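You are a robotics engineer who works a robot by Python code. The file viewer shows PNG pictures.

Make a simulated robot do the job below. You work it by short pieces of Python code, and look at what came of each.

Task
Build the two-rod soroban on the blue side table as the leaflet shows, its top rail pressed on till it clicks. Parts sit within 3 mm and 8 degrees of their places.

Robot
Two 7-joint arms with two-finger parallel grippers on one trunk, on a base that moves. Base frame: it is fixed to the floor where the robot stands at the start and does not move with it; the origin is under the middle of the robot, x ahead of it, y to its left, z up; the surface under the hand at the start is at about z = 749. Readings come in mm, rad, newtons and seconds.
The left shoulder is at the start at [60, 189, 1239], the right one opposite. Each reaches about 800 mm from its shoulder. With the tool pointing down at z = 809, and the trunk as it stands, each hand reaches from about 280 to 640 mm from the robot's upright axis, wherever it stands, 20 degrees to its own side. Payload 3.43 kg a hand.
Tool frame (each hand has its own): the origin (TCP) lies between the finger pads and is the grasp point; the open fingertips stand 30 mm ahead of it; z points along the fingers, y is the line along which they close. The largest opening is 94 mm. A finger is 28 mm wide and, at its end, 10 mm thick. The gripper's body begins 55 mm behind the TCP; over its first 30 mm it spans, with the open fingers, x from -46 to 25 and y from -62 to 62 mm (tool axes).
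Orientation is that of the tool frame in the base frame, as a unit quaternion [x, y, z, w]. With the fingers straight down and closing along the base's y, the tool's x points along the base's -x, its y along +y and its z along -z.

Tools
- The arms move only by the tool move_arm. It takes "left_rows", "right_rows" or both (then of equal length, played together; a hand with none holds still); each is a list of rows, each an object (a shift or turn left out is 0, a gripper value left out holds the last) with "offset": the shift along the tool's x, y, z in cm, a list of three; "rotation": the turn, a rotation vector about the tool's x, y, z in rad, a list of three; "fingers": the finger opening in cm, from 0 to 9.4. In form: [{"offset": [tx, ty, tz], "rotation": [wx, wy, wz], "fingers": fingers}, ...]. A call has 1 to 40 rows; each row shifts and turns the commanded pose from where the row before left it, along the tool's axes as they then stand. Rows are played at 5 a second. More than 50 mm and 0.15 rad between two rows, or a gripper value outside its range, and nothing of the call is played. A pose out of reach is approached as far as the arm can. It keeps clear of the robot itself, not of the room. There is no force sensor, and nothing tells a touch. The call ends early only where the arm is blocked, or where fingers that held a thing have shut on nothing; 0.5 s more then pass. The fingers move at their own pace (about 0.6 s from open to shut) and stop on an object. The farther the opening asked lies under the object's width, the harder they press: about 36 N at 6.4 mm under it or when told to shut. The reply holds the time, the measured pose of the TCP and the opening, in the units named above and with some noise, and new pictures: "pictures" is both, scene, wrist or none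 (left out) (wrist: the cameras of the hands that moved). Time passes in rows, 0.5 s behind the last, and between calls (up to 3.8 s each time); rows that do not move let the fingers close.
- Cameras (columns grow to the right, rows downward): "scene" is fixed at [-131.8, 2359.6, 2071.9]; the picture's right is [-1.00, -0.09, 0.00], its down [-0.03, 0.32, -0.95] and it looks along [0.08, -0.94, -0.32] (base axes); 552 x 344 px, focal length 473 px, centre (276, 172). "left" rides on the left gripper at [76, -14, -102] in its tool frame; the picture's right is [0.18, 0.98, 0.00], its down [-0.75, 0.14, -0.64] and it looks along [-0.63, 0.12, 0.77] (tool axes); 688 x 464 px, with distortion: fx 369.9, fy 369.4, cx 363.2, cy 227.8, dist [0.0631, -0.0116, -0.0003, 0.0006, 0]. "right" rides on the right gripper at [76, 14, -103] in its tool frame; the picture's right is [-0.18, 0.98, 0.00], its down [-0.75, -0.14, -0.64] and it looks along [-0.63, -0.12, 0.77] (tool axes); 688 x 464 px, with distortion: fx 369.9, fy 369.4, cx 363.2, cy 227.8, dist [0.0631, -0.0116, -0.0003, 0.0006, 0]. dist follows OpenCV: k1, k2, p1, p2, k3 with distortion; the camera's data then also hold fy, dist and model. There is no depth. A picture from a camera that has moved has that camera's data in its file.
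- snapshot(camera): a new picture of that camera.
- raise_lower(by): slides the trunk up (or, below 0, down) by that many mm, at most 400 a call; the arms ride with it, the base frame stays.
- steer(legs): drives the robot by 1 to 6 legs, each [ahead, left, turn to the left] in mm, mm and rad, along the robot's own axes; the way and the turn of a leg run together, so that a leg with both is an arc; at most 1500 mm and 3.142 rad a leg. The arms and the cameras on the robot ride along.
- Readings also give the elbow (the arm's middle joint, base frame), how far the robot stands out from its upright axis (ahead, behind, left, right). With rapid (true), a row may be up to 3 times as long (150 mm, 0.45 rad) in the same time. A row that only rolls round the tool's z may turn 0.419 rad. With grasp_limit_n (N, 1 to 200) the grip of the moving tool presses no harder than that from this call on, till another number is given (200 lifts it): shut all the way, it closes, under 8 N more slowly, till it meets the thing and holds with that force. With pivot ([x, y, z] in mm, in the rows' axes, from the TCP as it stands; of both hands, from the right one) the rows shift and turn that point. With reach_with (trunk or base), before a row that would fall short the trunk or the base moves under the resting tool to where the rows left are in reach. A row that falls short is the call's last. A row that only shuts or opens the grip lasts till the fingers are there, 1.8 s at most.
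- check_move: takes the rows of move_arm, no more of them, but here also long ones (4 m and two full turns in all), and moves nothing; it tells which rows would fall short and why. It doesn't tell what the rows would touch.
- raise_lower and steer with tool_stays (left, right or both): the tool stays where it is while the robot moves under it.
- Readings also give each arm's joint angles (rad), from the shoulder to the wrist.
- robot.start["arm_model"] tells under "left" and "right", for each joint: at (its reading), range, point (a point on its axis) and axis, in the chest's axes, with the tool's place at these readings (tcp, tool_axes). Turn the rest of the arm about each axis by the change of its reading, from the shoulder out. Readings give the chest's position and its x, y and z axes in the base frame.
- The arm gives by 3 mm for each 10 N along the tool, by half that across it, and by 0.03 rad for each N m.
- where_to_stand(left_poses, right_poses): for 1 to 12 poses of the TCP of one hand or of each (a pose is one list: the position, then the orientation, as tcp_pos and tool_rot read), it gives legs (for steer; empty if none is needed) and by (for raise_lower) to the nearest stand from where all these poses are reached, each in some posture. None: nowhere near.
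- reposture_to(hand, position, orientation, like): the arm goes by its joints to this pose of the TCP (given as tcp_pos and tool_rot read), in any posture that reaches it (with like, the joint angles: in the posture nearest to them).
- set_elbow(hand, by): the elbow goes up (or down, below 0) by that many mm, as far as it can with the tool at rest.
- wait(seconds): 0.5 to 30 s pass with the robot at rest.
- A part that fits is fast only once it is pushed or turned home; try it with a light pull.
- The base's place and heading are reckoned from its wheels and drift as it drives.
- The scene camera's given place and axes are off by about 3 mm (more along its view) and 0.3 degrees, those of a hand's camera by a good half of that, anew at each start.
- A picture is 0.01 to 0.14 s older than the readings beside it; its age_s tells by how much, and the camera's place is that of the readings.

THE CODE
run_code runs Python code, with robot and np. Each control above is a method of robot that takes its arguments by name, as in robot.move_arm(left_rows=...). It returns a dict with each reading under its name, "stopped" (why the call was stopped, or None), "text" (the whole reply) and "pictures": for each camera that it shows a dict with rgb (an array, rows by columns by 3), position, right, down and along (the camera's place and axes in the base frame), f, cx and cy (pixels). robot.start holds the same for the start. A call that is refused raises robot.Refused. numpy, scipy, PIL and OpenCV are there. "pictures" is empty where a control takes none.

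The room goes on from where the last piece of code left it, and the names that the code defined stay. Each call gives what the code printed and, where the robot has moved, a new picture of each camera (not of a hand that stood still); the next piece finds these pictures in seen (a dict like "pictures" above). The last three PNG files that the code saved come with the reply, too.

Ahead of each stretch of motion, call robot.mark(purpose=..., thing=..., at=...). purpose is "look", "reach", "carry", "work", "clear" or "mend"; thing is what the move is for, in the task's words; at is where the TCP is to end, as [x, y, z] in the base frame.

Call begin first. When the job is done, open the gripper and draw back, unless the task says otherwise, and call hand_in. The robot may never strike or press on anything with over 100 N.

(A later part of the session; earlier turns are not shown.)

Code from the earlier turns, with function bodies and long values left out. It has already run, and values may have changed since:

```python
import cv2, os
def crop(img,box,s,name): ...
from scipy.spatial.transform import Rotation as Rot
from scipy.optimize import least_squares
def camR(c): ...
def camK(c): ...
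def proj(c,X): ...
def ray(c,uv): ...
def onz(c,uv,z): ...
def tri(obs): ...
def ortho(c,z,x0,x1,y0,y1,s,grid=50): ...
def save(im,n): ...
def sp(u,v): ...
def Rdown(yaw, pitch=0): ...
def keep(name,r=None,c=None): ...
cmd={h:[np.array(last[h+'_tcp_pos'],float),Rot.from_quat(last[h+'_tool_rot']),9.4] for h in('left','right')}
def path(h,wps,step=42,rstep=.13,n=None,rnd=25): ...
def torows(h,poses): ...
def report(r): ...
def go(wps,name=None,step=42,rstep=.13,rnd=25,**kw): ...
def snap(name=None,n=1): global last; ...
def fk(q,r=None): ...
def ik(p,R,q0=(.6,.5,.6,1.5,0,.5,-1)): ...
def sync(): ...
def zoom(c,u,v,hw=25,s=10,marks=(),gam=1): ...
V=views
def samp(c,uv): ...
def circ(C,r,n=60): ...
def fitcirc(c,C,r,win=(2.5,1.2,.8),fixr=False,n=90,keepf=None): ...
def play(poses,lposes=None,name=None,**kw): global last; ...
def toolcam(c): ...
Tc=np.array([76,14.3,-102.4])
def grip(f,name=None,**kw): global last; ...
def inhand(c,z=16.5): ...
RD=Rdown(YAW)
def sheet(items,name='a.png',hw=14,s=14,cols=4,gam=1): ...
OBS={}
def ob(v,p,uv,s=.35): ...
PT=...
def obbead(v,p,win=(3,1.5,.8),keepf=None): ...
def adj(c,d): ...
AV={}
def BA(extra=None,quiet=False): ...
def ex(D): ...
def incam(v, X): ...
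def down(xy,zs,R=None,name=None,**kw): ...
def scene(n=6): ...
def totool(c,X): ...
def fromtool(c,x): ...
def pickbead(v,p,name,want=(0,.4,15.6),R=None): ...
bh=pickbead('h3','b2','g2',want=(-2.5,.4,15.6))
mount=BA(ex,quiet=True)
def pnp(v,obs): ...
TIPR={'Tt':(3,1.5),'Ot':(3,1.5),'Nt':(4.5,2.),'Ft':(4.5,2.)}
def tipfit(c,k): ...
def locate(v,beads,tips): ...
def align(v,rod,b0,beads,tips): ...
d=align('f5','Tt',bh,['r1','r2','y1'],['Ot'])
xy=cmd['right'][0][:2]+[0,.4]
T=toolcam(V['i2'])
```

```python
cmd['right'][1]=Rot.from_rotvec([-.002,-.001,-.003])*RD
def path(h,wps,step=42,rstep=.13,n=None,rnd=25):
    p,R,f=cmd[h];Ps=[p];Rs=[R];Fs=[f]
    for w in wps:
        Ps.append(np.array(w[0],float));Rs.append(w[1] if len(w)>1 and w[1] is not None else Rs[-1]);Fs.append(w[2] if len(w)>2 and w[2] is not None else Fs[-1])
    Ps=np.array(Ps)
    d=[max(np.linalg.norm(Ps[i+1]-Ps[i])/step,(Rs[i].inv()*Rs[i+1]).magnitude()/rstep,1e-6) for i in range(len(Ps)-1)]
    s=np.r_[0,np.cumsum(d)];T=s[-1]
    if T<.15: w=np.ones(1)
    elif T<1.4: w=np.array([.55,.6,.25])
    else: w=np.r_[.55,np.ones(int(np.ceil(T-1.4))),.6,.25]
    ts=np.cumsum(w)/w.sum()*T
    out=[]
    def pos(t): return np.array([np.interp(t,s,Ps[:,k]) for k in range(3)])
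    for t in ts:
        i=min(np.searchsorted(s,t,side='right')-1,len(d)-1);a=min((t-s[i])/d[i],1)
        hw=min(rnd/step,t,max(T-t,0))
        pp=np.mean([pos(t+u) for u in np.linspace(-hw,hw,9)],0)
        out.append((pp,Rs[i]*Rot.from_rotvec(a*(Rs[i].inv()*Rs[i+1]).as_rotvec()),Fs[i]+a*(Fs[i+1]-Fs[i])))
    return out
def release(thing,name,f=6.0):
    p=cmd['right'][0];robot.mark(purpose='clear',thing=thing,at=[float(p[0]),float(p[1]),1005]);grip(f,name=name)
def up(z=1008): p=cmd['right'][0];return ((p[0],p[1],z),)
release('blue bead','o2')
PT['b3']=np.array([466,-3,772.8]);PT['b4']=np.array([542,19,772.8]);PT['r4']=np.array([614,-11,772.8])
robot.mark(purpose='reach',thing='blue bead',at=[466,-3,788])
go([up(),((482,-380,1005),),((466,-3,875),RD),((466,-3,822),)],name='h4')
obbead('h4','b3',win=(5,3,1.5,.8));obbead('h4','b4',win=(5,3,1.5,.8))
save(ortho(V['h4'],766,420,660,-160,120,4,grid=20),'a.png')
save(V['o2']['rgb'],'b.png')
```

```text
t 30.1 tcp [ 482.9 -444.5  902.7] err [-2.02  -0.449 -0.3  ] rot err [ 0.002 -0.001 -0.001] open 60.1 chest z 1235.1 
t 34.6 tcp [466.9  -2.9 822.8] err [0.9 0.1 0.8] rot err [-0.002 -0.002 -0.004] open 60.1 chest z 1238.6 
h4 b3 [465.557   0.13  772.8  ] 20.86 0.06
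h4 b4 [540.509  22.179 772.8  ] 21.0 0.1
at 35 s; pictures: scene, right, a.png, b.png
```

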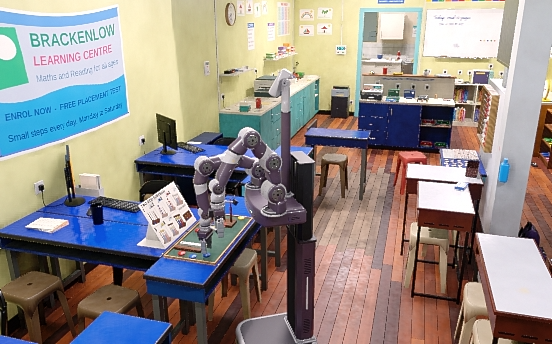

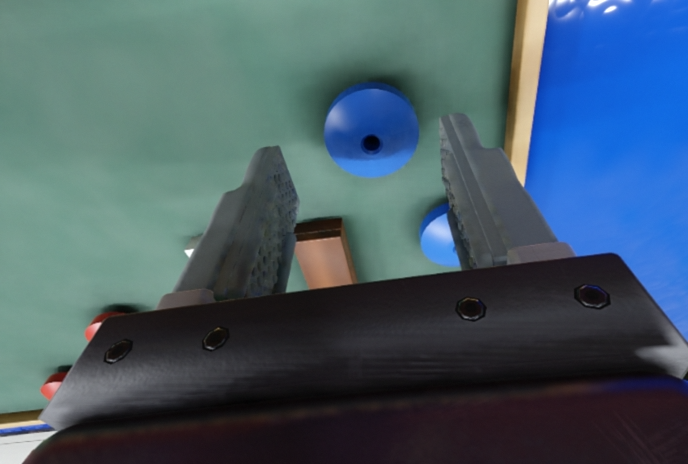

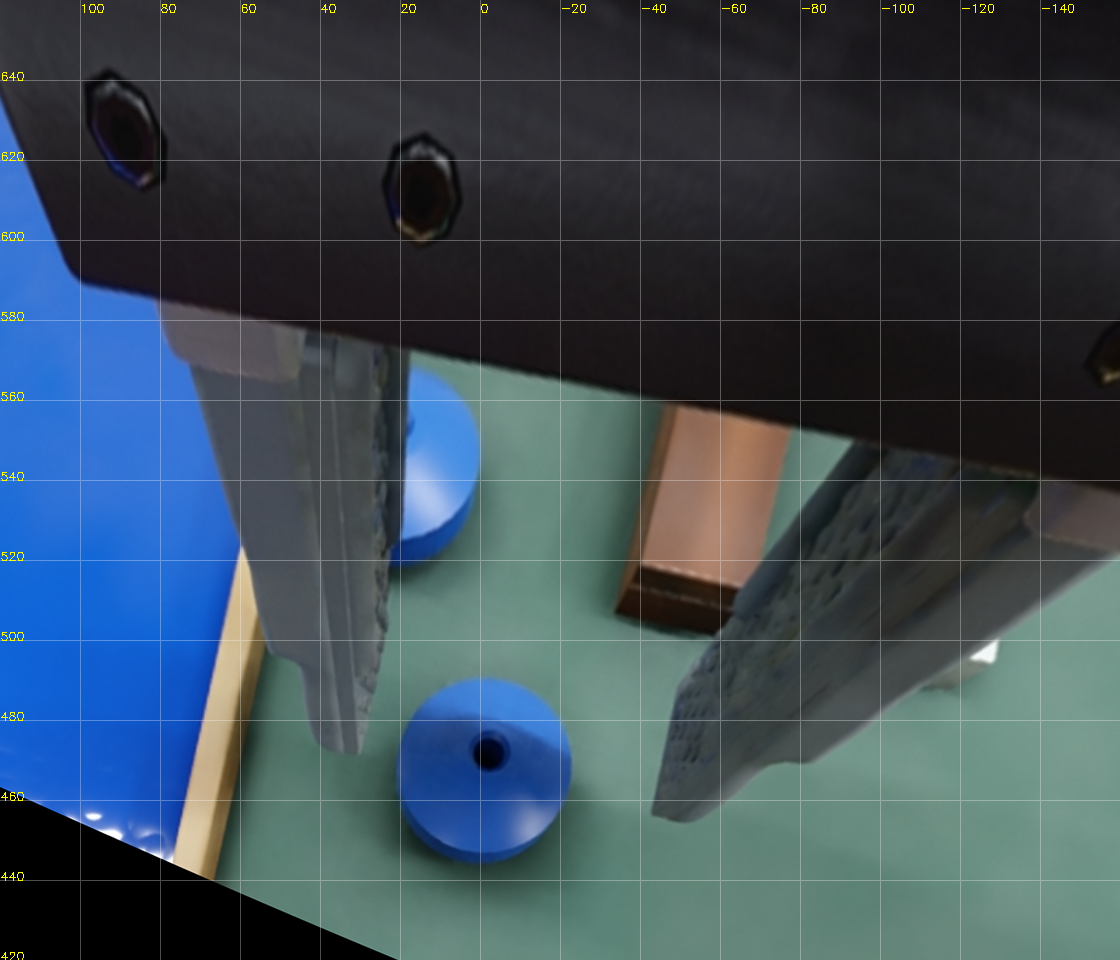

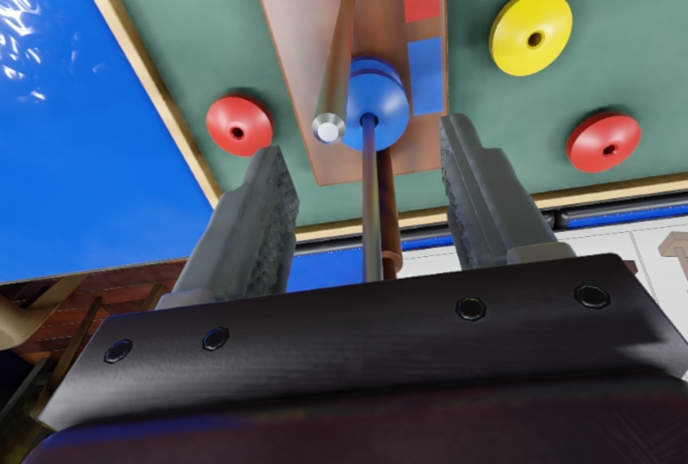

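```python
PT['b3'][2]=772
bh=pickbead('h4','b3','g3')
PT['Ft']=np.array([528.5,-453.4,947.2]);PT['Nt']=np.array([396,-424.15,947.4])
def whitetip(c,k):
    u=proj(c,PT[k]);R=int(6*370/np.linalg.norm(PT[k]-c['position']));x0,y0=max(int(u[0])-R,0),max(int(u[1])-R,0)
    g=c['rgb'][y0:y0+2*R,x0:x0+2*R].min(2)
    if g.size==0 or g.max()<235: return None
    n,l,st,ce=cv2.connectedComponentsWithStats((g>225).astype(np.uint8));i=1+st[1:,4].argmax()
    A=np.pi*(R/6*1.9)**2
    return ce[i]+[x0,y0] if .6*A<st[i,4]<2.2*A else None
def locate(v,beads,tips):
    c=V[v];obs=[];mk=[]
    for p in beads:
        C,r,e=fitcirc(c,PT[p],21,win=(3,1.5,.8))
        if e<.2 and abs(r-21.05)<.3: obs.append((PT[p],proj(c,C),.3));mk.append(proj(c,circ(C,r,30)));ob(v,p,proj(c,C),.25)
        else: print('skip',p,r,e)
    for k in tips:
        u=whitetip(c,k) if k in('Ot','Tt') else None
        C=tipfit(c,k) if u is None else onz(c,u,PT[k][2])
        obs.append((PT[k],proj(c,C),.6));mk.append(proj(c,circ(C-[0,0,TIPR[k][1]],TIPR[k][0],24)));ob(v,k,proj(c,C),.6)
    return pnp(v,obs),mk
def carry(thing,rod,b,via,name,R=None):
    R=R or RD;t=PT[rod][:2]-R.apply(b)[:2]+[-.5,.3];z=PT[rod][2]+b[2]+16+7
    robot.mark(purpose='carry',thing=thing,at=[float(t[0]),float(t[1]),903])
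    go(via+[((t[0],t[1],1010),R),((t[0],t[1],z),)],name=name,rnd=20)
carry('blue bead','Tt',bh,[up(835),((484,-375,1008),)],'f6')
d=align('f6','Tt',bh,['r1','r2','y1'],['Ot','Ft'])
```

```text
bead [465.932  -0.003 772.   ] shift [ -1.159   3.726 -34.122]
t 35.6 tcp [466.4  -0.3 789. ] err [ 1.559 -1.026  1.122] rot err [-0.002 -0.002 -0.004] open 60.1 chest z 1238.7 
t 37.0 tcp [468.   -0.2 787.7] err [ 3.159 -0.926 -0.178] rot err [-0.002  0.    -0.004] open 40.9 chest z 1238.6 
in hand [ 0.765  0.085 15.108] 0.2451977197905446
t 41.1 tcp [ 488.5 -444.6  980.7] err [ 0.643 -0.273 -1.808] rot err [-0.002  0.    -0.004] open 40.9 chest z 1238.2 
pnp [-0.558  0.235 -0.197  0.001 -0.001 -0.   ] max res 1.53
in hand [ 0.369 -0.011 15.504] 0.15 shift [-1.225 -0.104 -4.885]
at 41 s; pictures: scene, right, a.png
```

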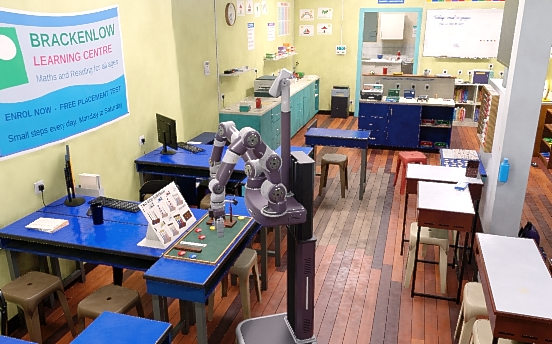

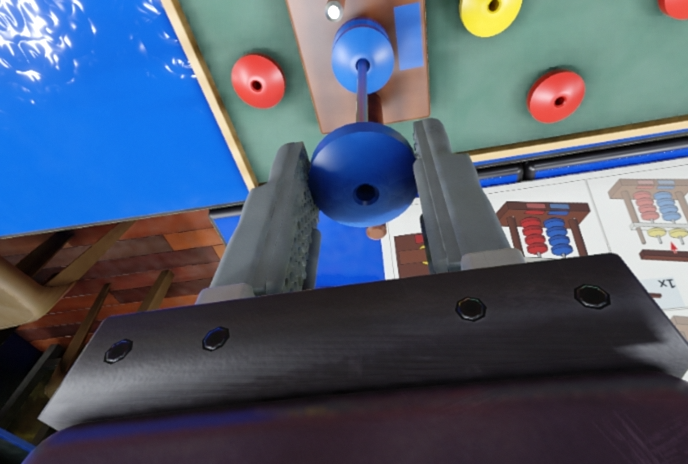

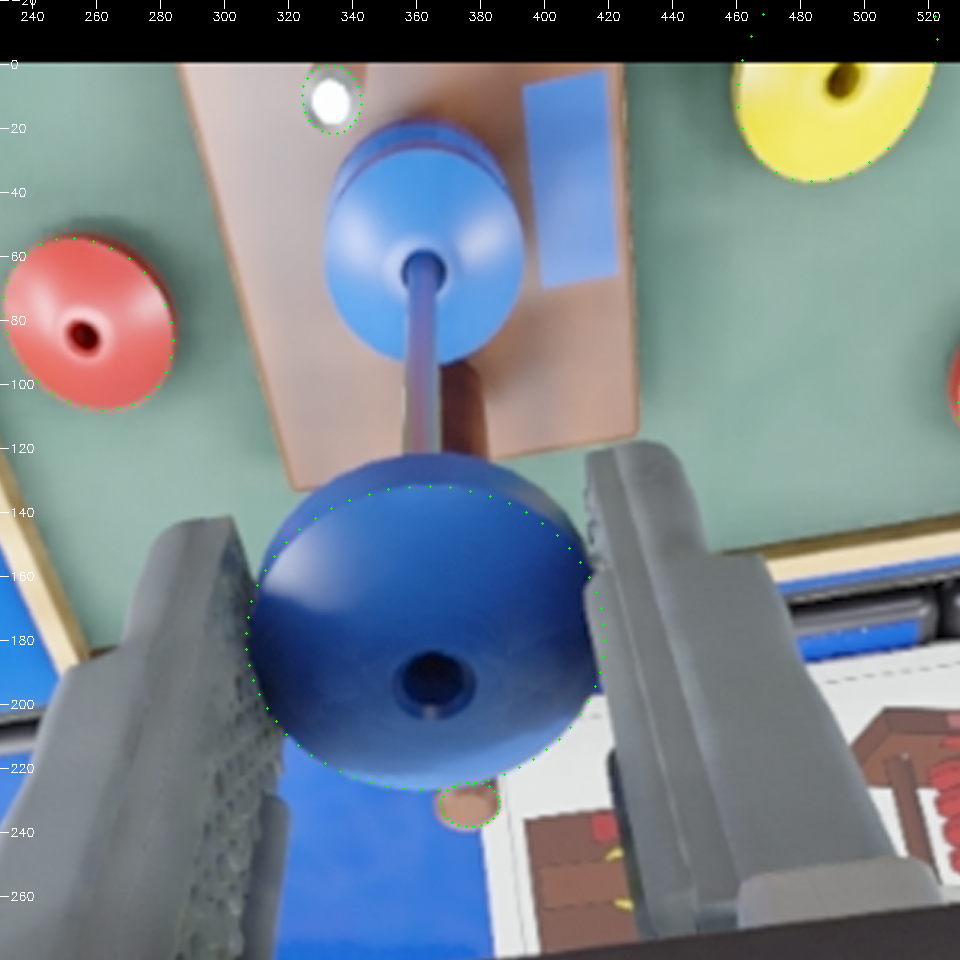

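```python
def thread(d,b,name,zend=903):
    assert np.linalg.norm(d[:2])<3.2,d
    xy=cmd['right'][0][:2]+.8*d[:2];z0=944.4+b[2]+16
    down(xy,[z0+3,z0,z0-4,z0-11,z0-24,z0-42,zend+12,zend],name=name)
    T=toolcam(V[name]);C,r,e=fitcirc(T,b,21,win=(1.5,.6,.4),keepf=lambda d:d[:,0]>.3,fixr=True);print('bead after',C,e)
    return np.linalg.norm(C-b)<1.2 and e<.2
ok=thread(d,bh,'i3');print(ok)
```

```text
t 43.1 tcp [ 487.  -445.6  904.9] err [ 0.123 -1.19   1.9  ] rot err [-0.002  0.    -0.002] open 40.8 chest z 1239.5 
bead after [ 0.654  0.911 15.108] 0.06276537707437058
True
at 43 s; pictures: scene, right
```

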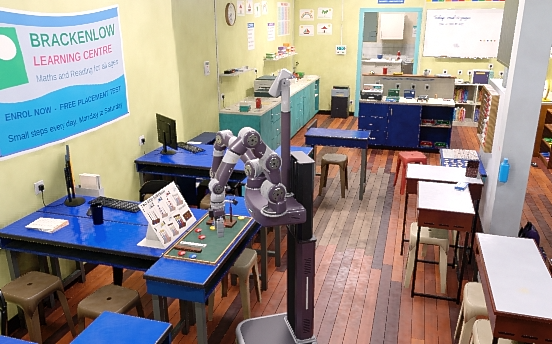

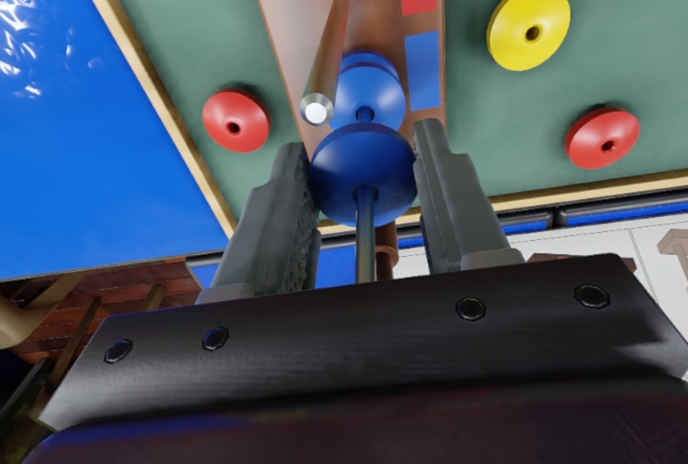

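```python
release('blue bead','o3')
R90=Rdown(1.37)
PT['b4']=np.array([541,22,772.])
robot.mark(purpose='reach',thing='blue bead',at=[541,22,788])
go([up(),((494,-385,1005),Rdown(-.05)),((541,21,875),R90),((541,21,822),)],name='h5')
obbead('h5','b4',win=(5,3,1.5,.8));obbead('h5','r4',win=(5,3,1.5,.8))
save(ortho(V['h5'],766,420,720,-100,120,4,grid=20),'a.png')
save(V['o3']['rgb'],'b.png')
```

```text
t 43.6 tcp [ 486.  -444.6  903.8] err [-0.877 -0.19   0.8  ] rot err [ 0.     0.002 -0.002] open 59.7 chest z 1239.1 
t 48.2 tcp [541.7  19.1 822.4] err [ 0.7 -1.9  0.4] rot err [0.    0.    0.003] open 59.7 chest z 1238.7 
h5 b4 [542.813  22.116 772.   ] 21.22 0.03
h5 r4 [615.658 -10.232 772.8  ] 21.14 0.04
at 48 s; pictures: scene, right, a.png, b.png
```

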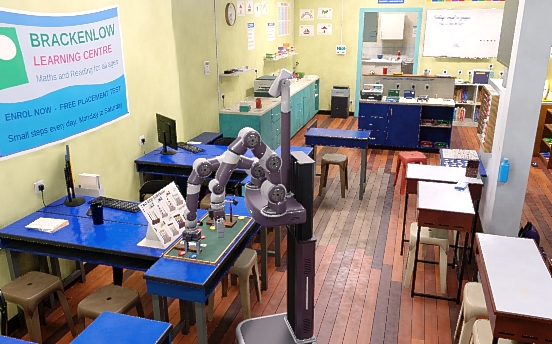

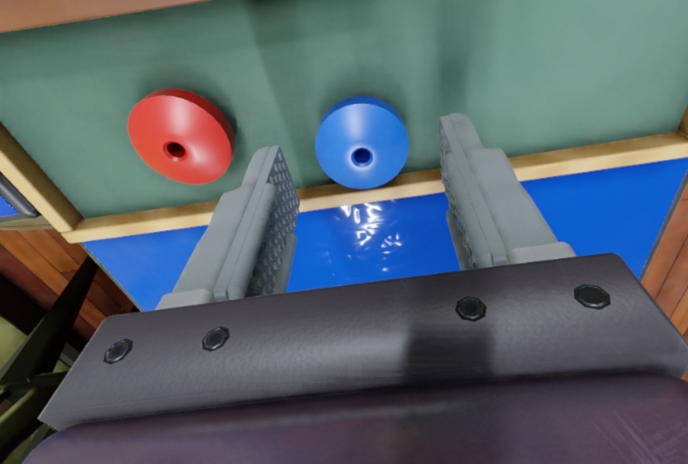

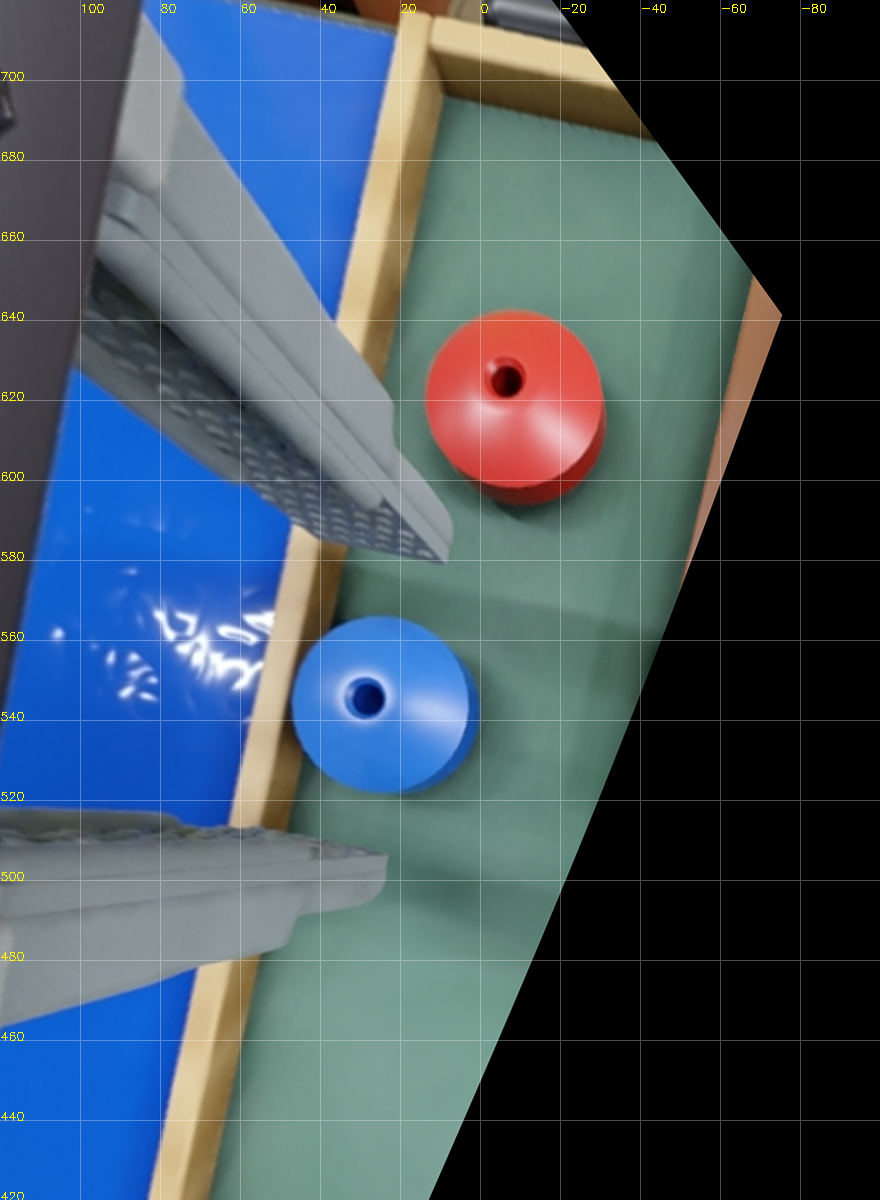

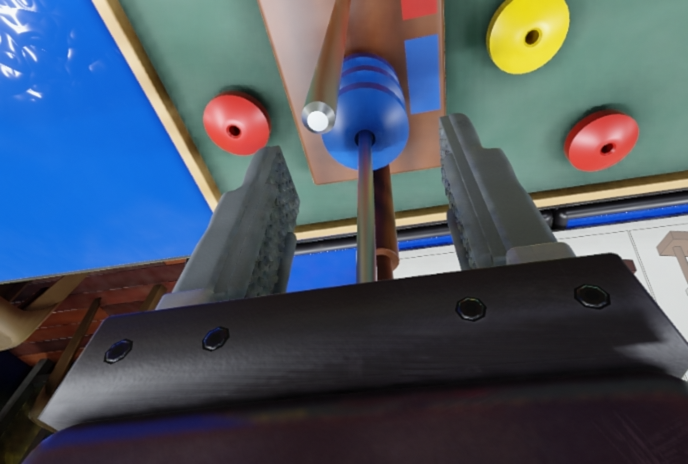

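```python
PT['b4']=np.array([542.3,21.7,772.8]);PT['r4']=np.array([615,-10.3,772.8])
def inhand(c,z=15.6,x=0):
    T=toolcam(c);best=None
    for dx in(-2,0,2):
        C,r,e=fitcirc(T,(x+dx,.4,z),21,win=(1.5,1,.6,.4),keepf=lambda d:abs(d[:,1])<.95)
        if best is None or e+.1*abs(r-21)<best[2]: best=(Tc+(C-Tc)*21/r,e,e+.1*abs(r-21))
    return best[:2]
bh=pickbead('h5','b4','g4',want=(-.5,.4,15.6),R=R90)
carry('blue bead','Tt',bh,[((540,15,835),),((493,-375,1008),Rdown(-.08))],'f7')
d=align('f7','Tt',bh,['r1','r2','y1'],['Ot'])
```

```text
bead [542.65   21.723 772.8  ] shift [  2.058   1.832 -33.016]
t 49.1 tcp [543.7  22.  787.3] err [ 0.642 -0.832 -1.684] rot err [0.    0.003 0.004] open 59.7 chest z 1238.7 
t 50.5 tcp [543.7  22.1 787.6] err [ 0.642 -0.732 -1.384] rot err [-0.004 -0.001  0.003] open 40.8 chest z 1238.7 
in hand [ 0.2    0.301 15.67 ] 0.07413049244703274
t 55.0 tcp [ 487.3 -446.9  984.3] err [ 0.04  -2.474  1.229] rot err [-0.002 -0.002 -0.   ] open 40.8 chest z 1239.9 
pnp [ 0.951  0.889  0.604 -0.    -0.002 -0.   ] max res 0.7
in hand [ 0.099  0.338 15.821] 0.07 shift [-0.088  1.869 -7.859]
at 55 s; pictures: scene, right, a.png
```

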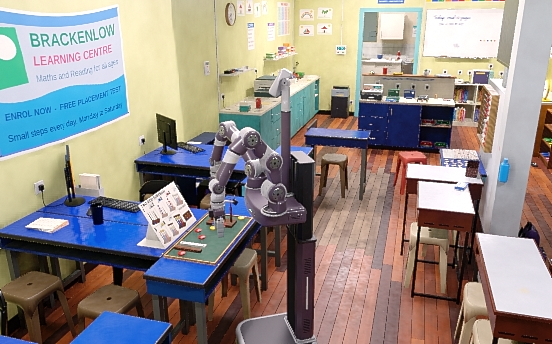

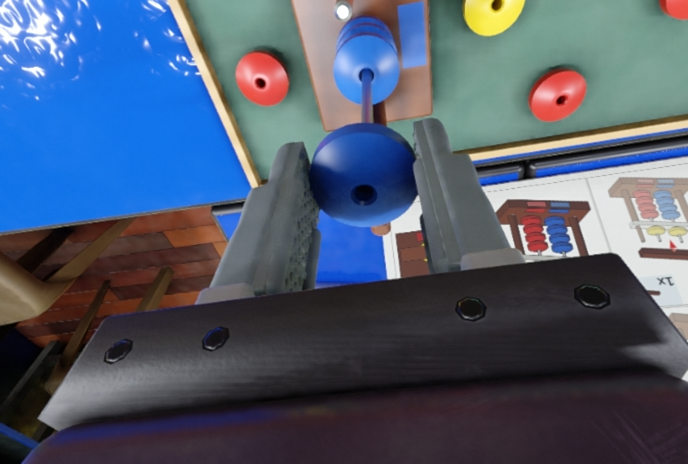

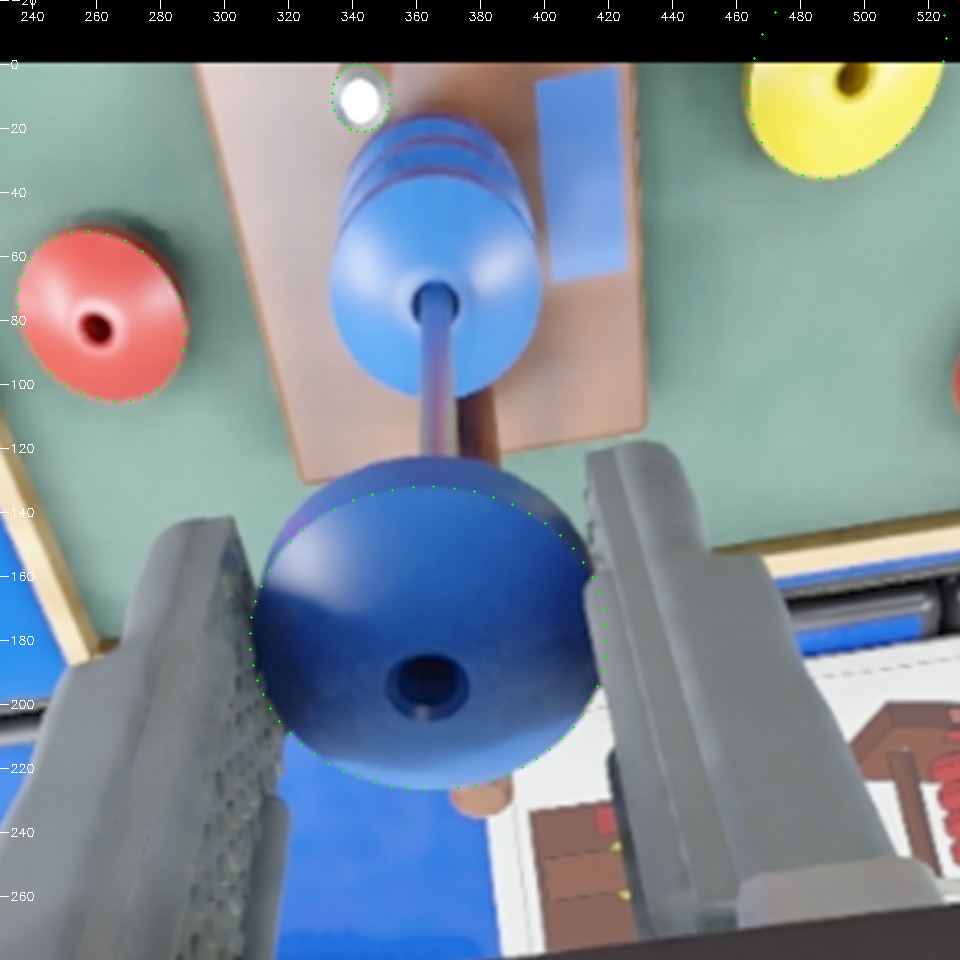

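```python
ok=thread(d*.7,bh,'i4');print(ok)
save(V['i4']['rgb'],'a.png')
assert ok
release('blue bead','o4');save(V['o4']['rgb'],'b.png')
R45=Rdown(.7)
robot.mark(purpose='reach',thing='red bead',at=[615,-10,788])
go([up(),((502,-385,1005),Rdown(-.1)),((614.5,-11,875),R45),((614.5,-11,822),)],name='h6')
obbead('h6','r4')
save(ortho(V['h6'],766,500,720,-140,80,4,grid=20),'c.png')
```

```text
t 57.1 tcp [ 485.9 -444.4  903.1] err [-1.311 -1.02   0.1  ] rot err [-0.002 -0.002 -0.   ] open 40.8 chest z 1240.0 
bead after [ 0.186  0.237 15.67 ] 0.03375136406234347
True
t 57.6 tcp [ 486.5 -446.   903.6] err [-0.711 -2.62   0.6  ] rot err [-0.002 -0.002 -0.   ] open 59.7 chest z 1239.9 
t 62.0 tcp [614.7 -11.5 822.1] err [ 0.2 -0.5  0.1] rot err [0.    0.    0.002] open 59.7 chest z 1239.7 
h6 r4 [614.232  -9.964 772.8  ] 21.15 0.05
at 62 s; pictures: scene, right, a.png, b.png, c.png
```

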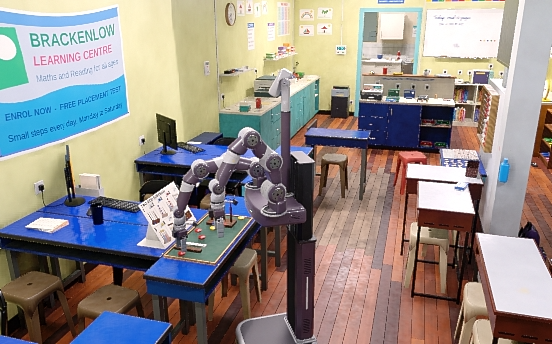

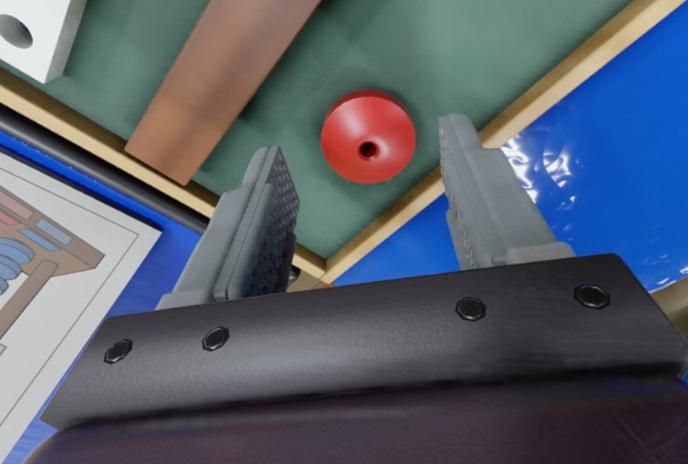

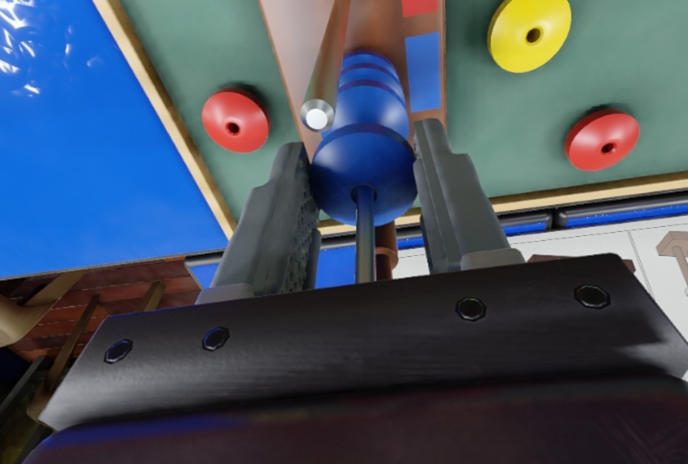

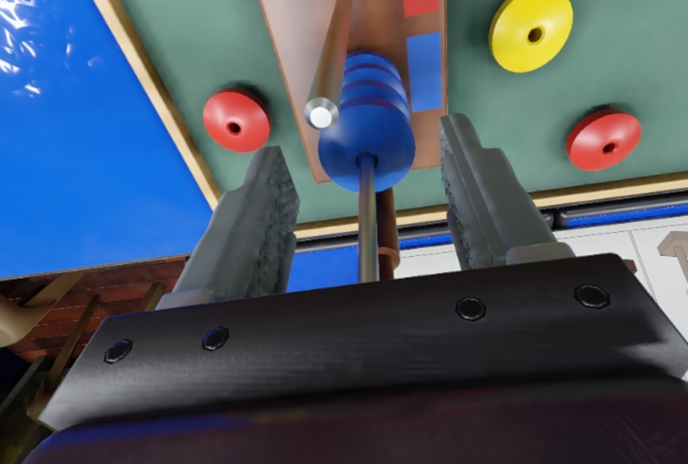

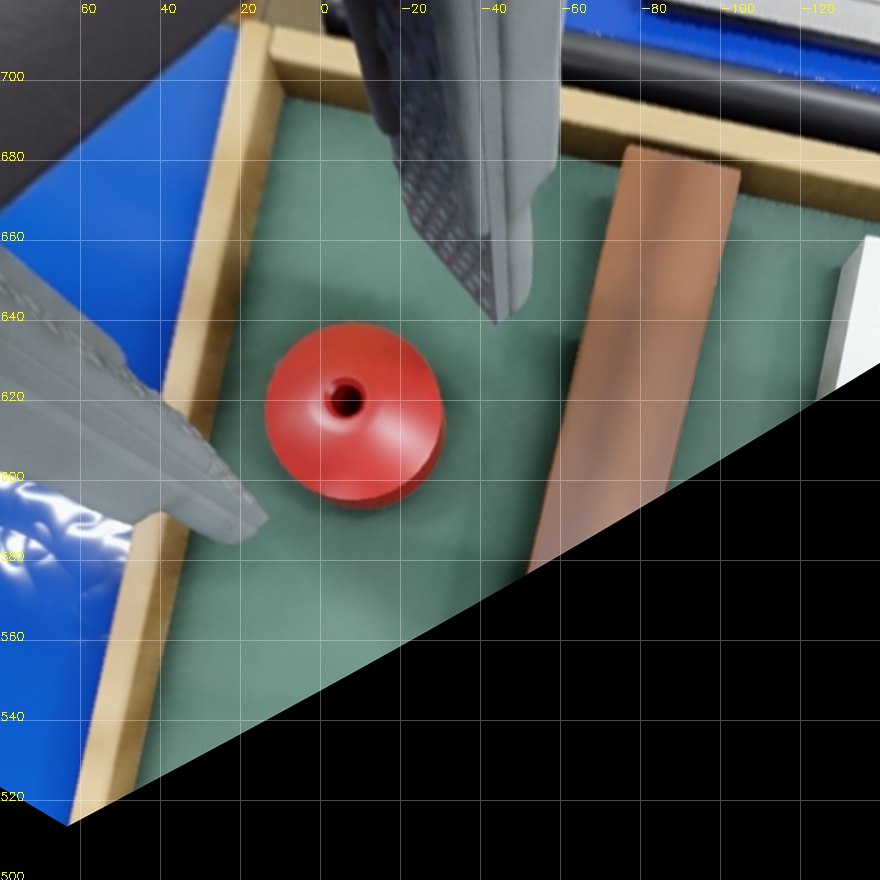

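```python
bh=pickbead('h6','r4','g5',R=Rdown(.95))
carry('red bead','Ot',bh,[((612,-14,835),),((458,-368,1008),Rdown(-.1))],'f8')
d=align('f8','Ot',bh,['r1','r2','y1','r3'],['Nt','Tt'])
```

```text
bead [614.233  -9.966 772.8  ] shift [ -0.179   1.902 -34.401]
t 63.2 tcp [614.7  -9.2 789.8] err [ 0.379 -0.102  2.201] rot err [ 0.     0.    -0.005] open 59.7 chest z 1239.7 
t 64.5 tcp [614.3  -8.9 790. ] err [-0.021  0.198  2.401] rot err [-0.004 -0.006 -0.005] open 40.6 chest z 1239.4 
in hand [ 0.411  0.394 16.606] 0.04775825319418914
t 68.6 tcp [ 434.1 -433.4  987.2] err [-2.621 -0.067  3.207] rot err [-0.005 -0.006 -0.   ] open 40.6 chest z 1242.8 
pnp [ 0.544  0.77  -0.551  0.    -0.001 -0.002] max res 0.83
in hand [ 0.172  0.307 17.071] 0.06 shift [ 2.214  0.577 -9.289]
at 69 s; pictures: scene, right, a.png
```

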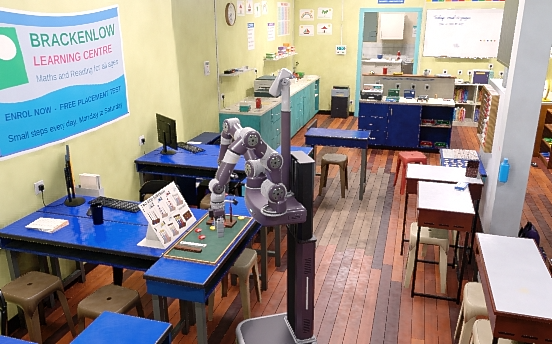

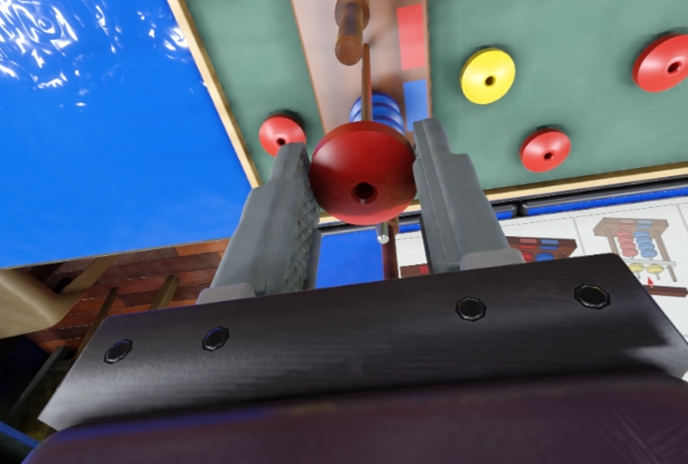

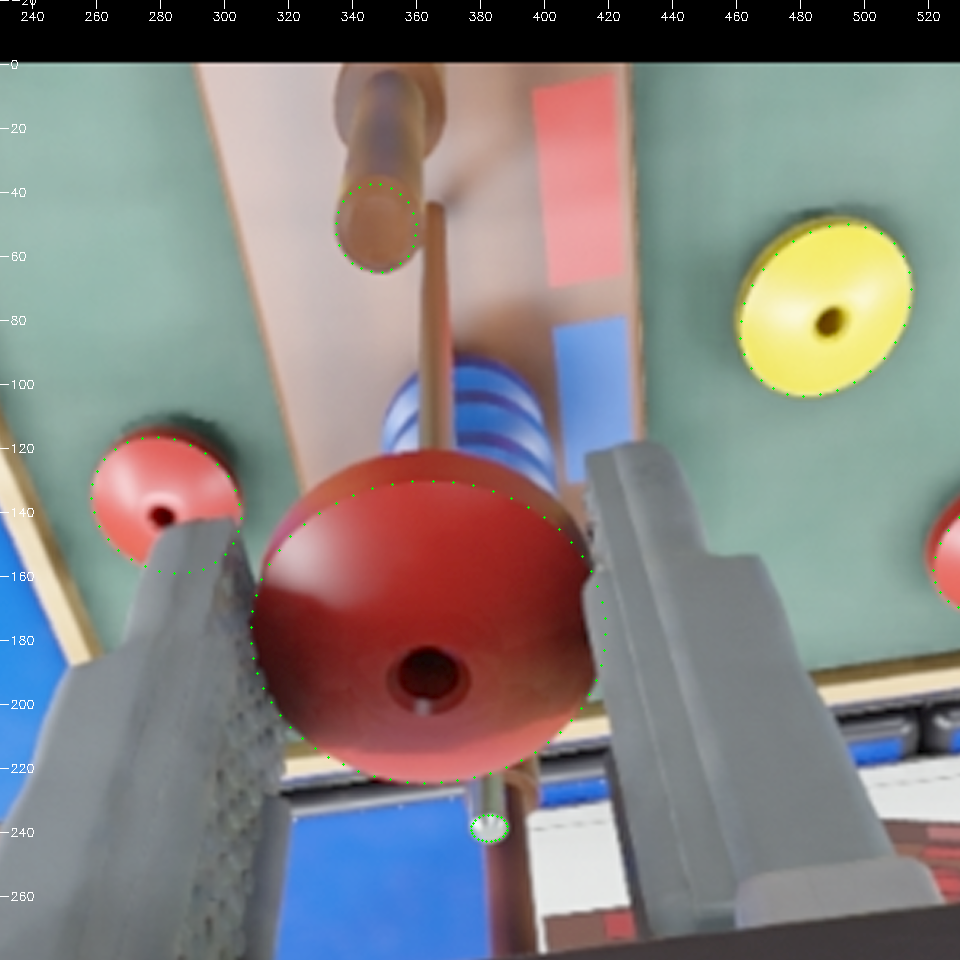

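```python
TIPR['Nt']=TIPR['Ft']=(4.85,2.)
ok=thread(d*.8,bh,'i5');print(ok)
save(V['i5']['rgb'],'a.png')
assert ok
release('red bead','o5');save(V['o5']['rgb'],'b.png')
def reach(thing,k,name,via,R=None):
    p=PT[k];robot.mark(purpose='reach',thing=thing,at=[float(p[0]),float(p[1]),788])
    go([up()]+via+[((p[0]-.5,p[1],875),R or RD),((p[0]-.5,p[1],822),)],name=name)
    obbead(name,k)
reach('red bead','r3','h7',[((462,-380,1005),)])
```

```text
t 70.6 tcp [ 436.  -434.9  903.8] err [-2.138 -1.936  0.8  ] rot err [-0.005 -0.006 -0.   ] open 40.6 chest z 1242.8 
bead after [ 0.235  0.614 16.606] 0.0827232090422001
True
t 71.2 tcp [ 436.1 -435.1  903.7] err [-2.038 -2.136  0.7  ] rot err [-0.004 -0.004 -0.   ] open 60.7 chest z 1242.8 
t 74.3 tcp [ 543.7 -220.4  822.7] err [-0.914 -1.516  0.7  ] rot err [-0.004 -0.004  0.002] open 60.7 chest z 1242.1 
h7 r3 [ 543.272 -218.329  772.812] 20.88 0.06
at 74 s; pictures: scene, right, a.png, b.png
```

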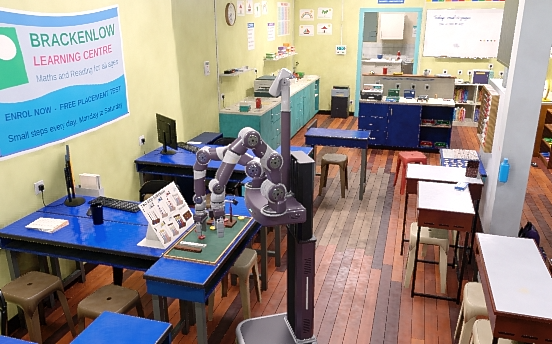

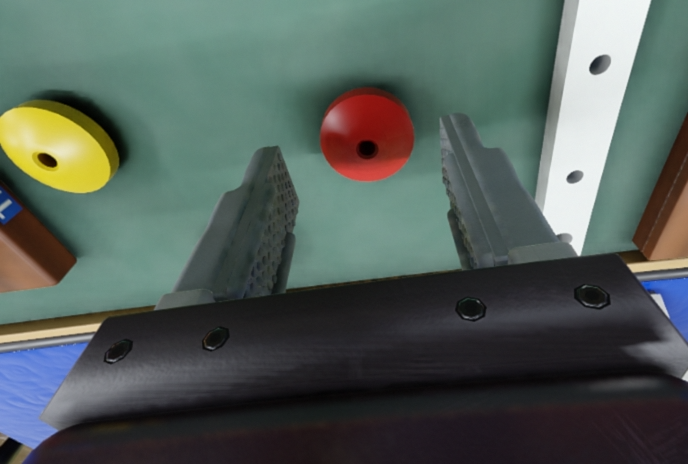

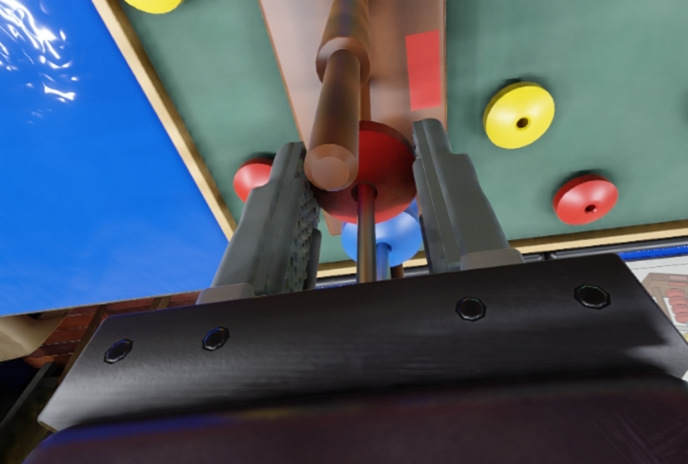

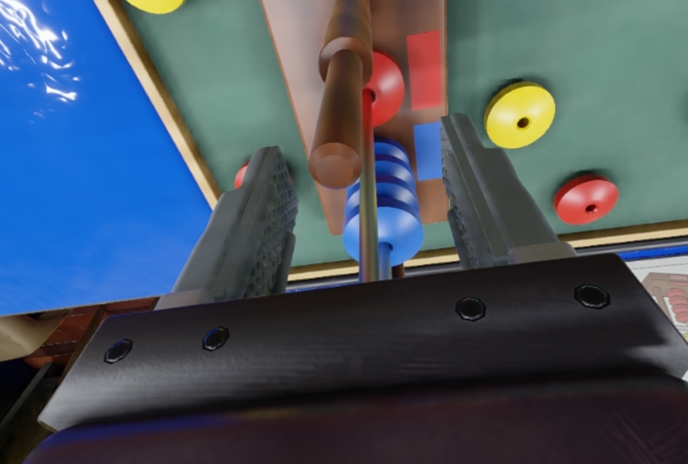

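```python
cmd['right'][1]=Rot.from_rotvec([-.003,-.0035,0])*RD
obbead('h7','y1')
bh=pickbead('h7','r3','g6',want=(0,.4,15))
carry('red bead','Ot',bh,[up(835),((462,-372,1008),)],'f9')
d=align('f9','Ot',bh,['r1','r2','y1'],['Nt','Tt'])
```

```text
h7 y1 [ 498.374 -349.466  772.842] 21.1 0.05
bead [ 543.264 -218.319  772.812] shift [ -0.201   1.207 -34.374]
t 75.3 tcp [ 544.6 -219.4  788.4] err [ 0.188 -1.723  0.774] rot err [-0.002  0.004 -0.   ] open 60.7 chest z 1241.8 
t 76.6 tcp [ 544.4 -219.7  788.3] err [-0.012 -2.023  0.674] rot err [-0.004 -0.002 -0.   ] open 40.6 chest z 1241.8 
in hand [-0.18   0.459 15.658] 0.07592143579862665
t 79.3 tcp [ 433.8 -434.7  982.6] err [-2.329 -1.42  -0.446] rot err [ 0.     0.004 -0.   ] open 40.6 chest z 1241.2 
pnp [ 0.223  1.033 -0.173  0.    -0.001 -0.001] max res 1.02
in hand [-0.236  0.511 15.544] 0.09 shift [ 1.816  1.267 -6.51 ]
at 79 s; pictures: scene, right, a.png
```

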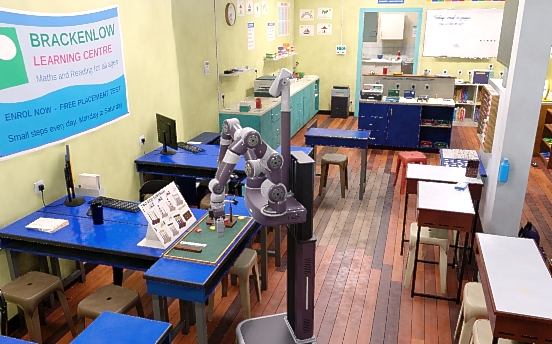

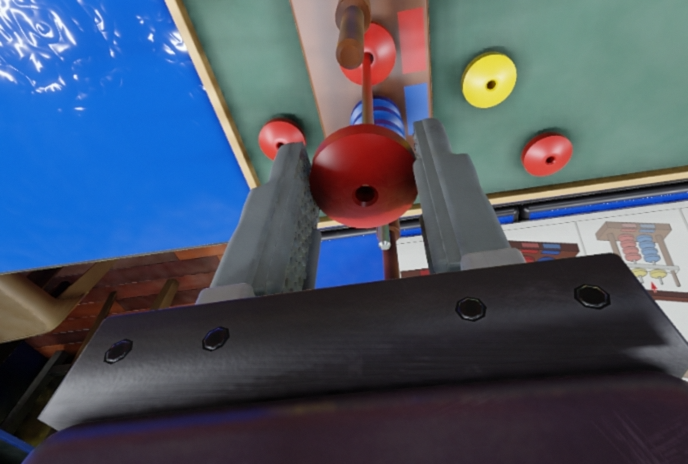

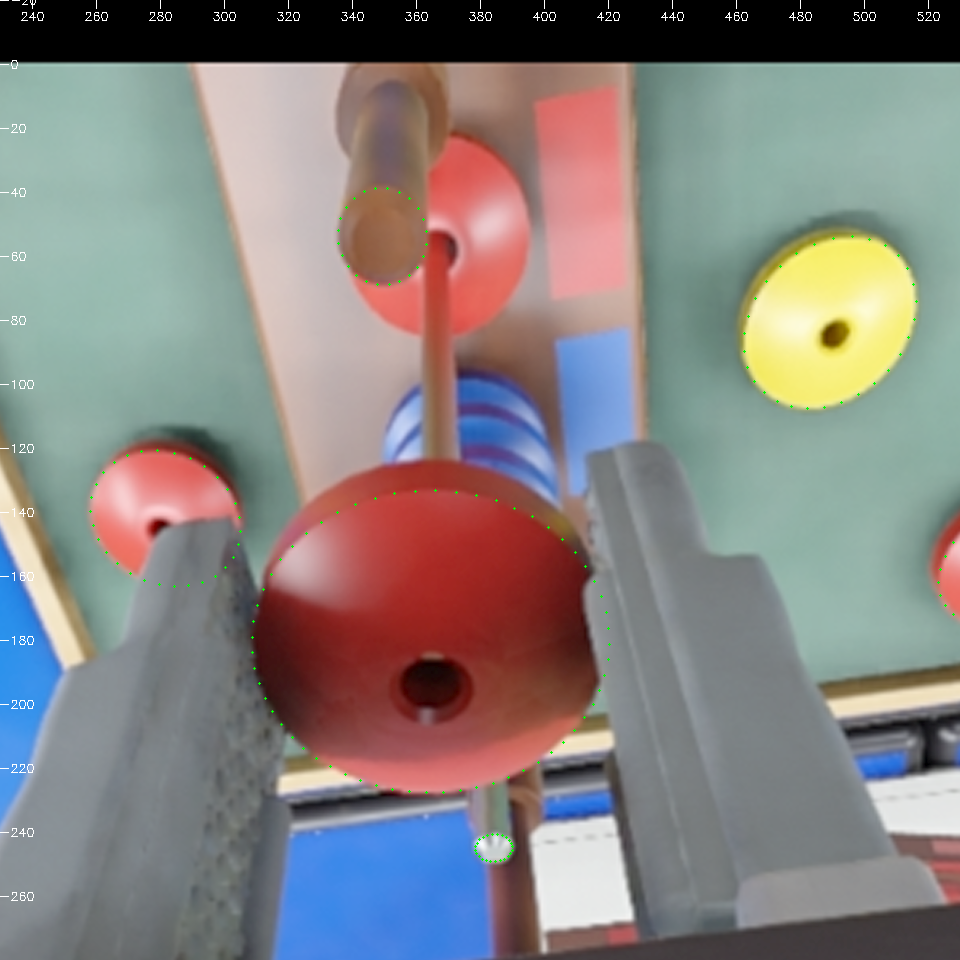

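```python
cmd['right'][0]=cmd['right'][0]+[-1.5,-1,0]
ok=thread(d,bh,'i6');print(ok)
save(V['i6']['rgb'],'a.png')
assert ok
release('red bead','o6');save(V['o6']['rgb'],'b.png')
reach('red bead','r1','h8',[((500,-372,1005),)])
```

```text
t 81.4 tcp [ 435.8 -432.6  902.8] err [-0.282  0.666 -0.2  ] rot err [ 0.     0.002 -0.   ] open 40.6 chest z 1241.2 
bead after [-0.216  0.569 15.658] 0.07069070366445729
True
t 81.9 tcp [ 435.7 -432.3  902.7] err [-0.382  0.966 -0.3  ] rot err [ 0.     0.004 -0.   ] open 59.5 chest z 1241.2 
t 84.7 tcp [ 590.9 -310.4  821.8] err [ 1.938  1.016 -0.2  ] rot err [ 0.001  0.006 -0.   ] open 59.5 chest z 1241.1 
h8 r1 [ 587.566 -310.412  772.839] 20.87 0.06
at 85 s; pictures: scene, right, a.png, b.png
```

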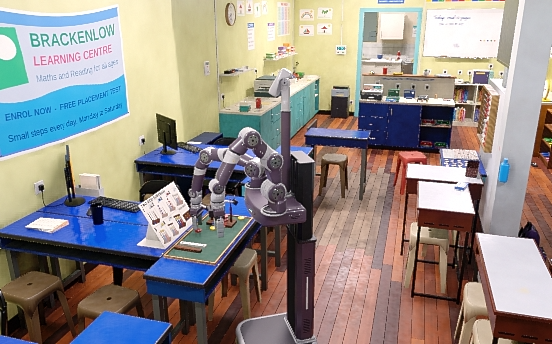

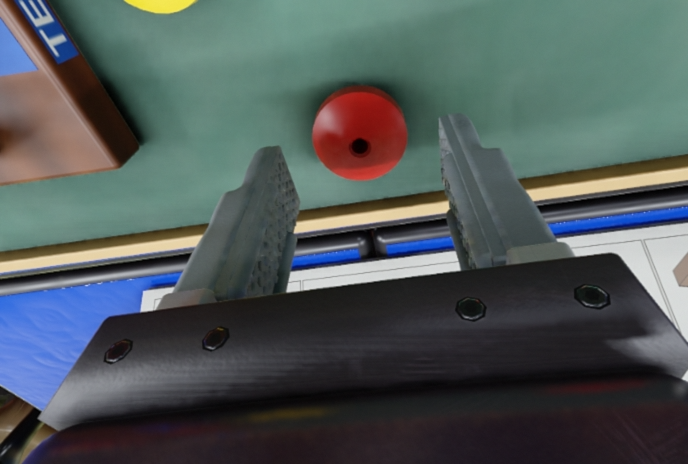

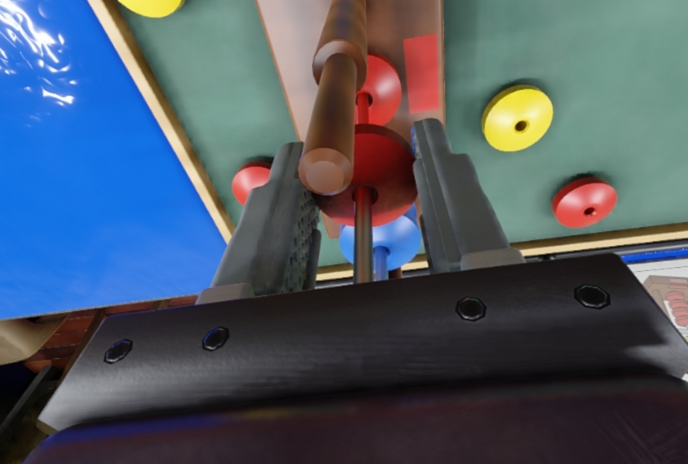

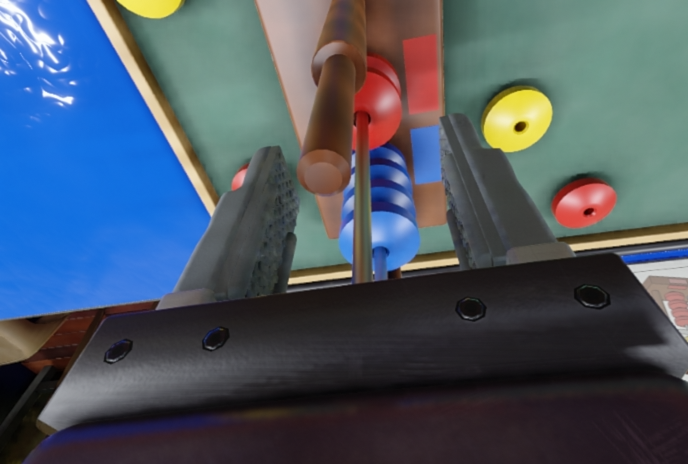

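```python
cmd['right'][1]=Rot.from_rotvec([0,.003,0])*RD
bh=pickbead('h8','r1','g7',want=(0,.4,15))
carry('red bead','Ot',bh,[up(835),((485,-372,1008),)],'f10')
d=align('f10','Ot',bh,['r2','y1'],['Nt','Tt'])
```

```text
bead [ 587.567 -310.412  772.839] shift [ -2.803  -1.035 -33.664]
t 85.7 tcp [ 585.7 -310.8  789.1] err [-0.459  1.651  0.764] rot err [ 0.     0.004 -0.   ] open 59.5 chest z 1241.1 
t 87.2 tcp [ 586.2 -310.7  789.2] err [0.041 1.751 0.864] rot err [0.004 0.002 0.002] open 40.4 chest z 1241.1 
in hand [-1.741  0.131 15.788] 0.10367107790908747
t 89.9 tcp [ 434.9 -431.3  982.2] err [ 0.236  1.348 -0.975] rot err [0.004 0.004 0.002] open 40.4 chest z 1241.4 
pnp [ 0.189  0.953 -0.681  0.     0.    -0.   ] max res 0.95
in hand [-0.827  0.42  14.659] 0.22 shift [ 0.503 -1.145 -7.482]
at 90 s; pictures: scene, right, a.png
```

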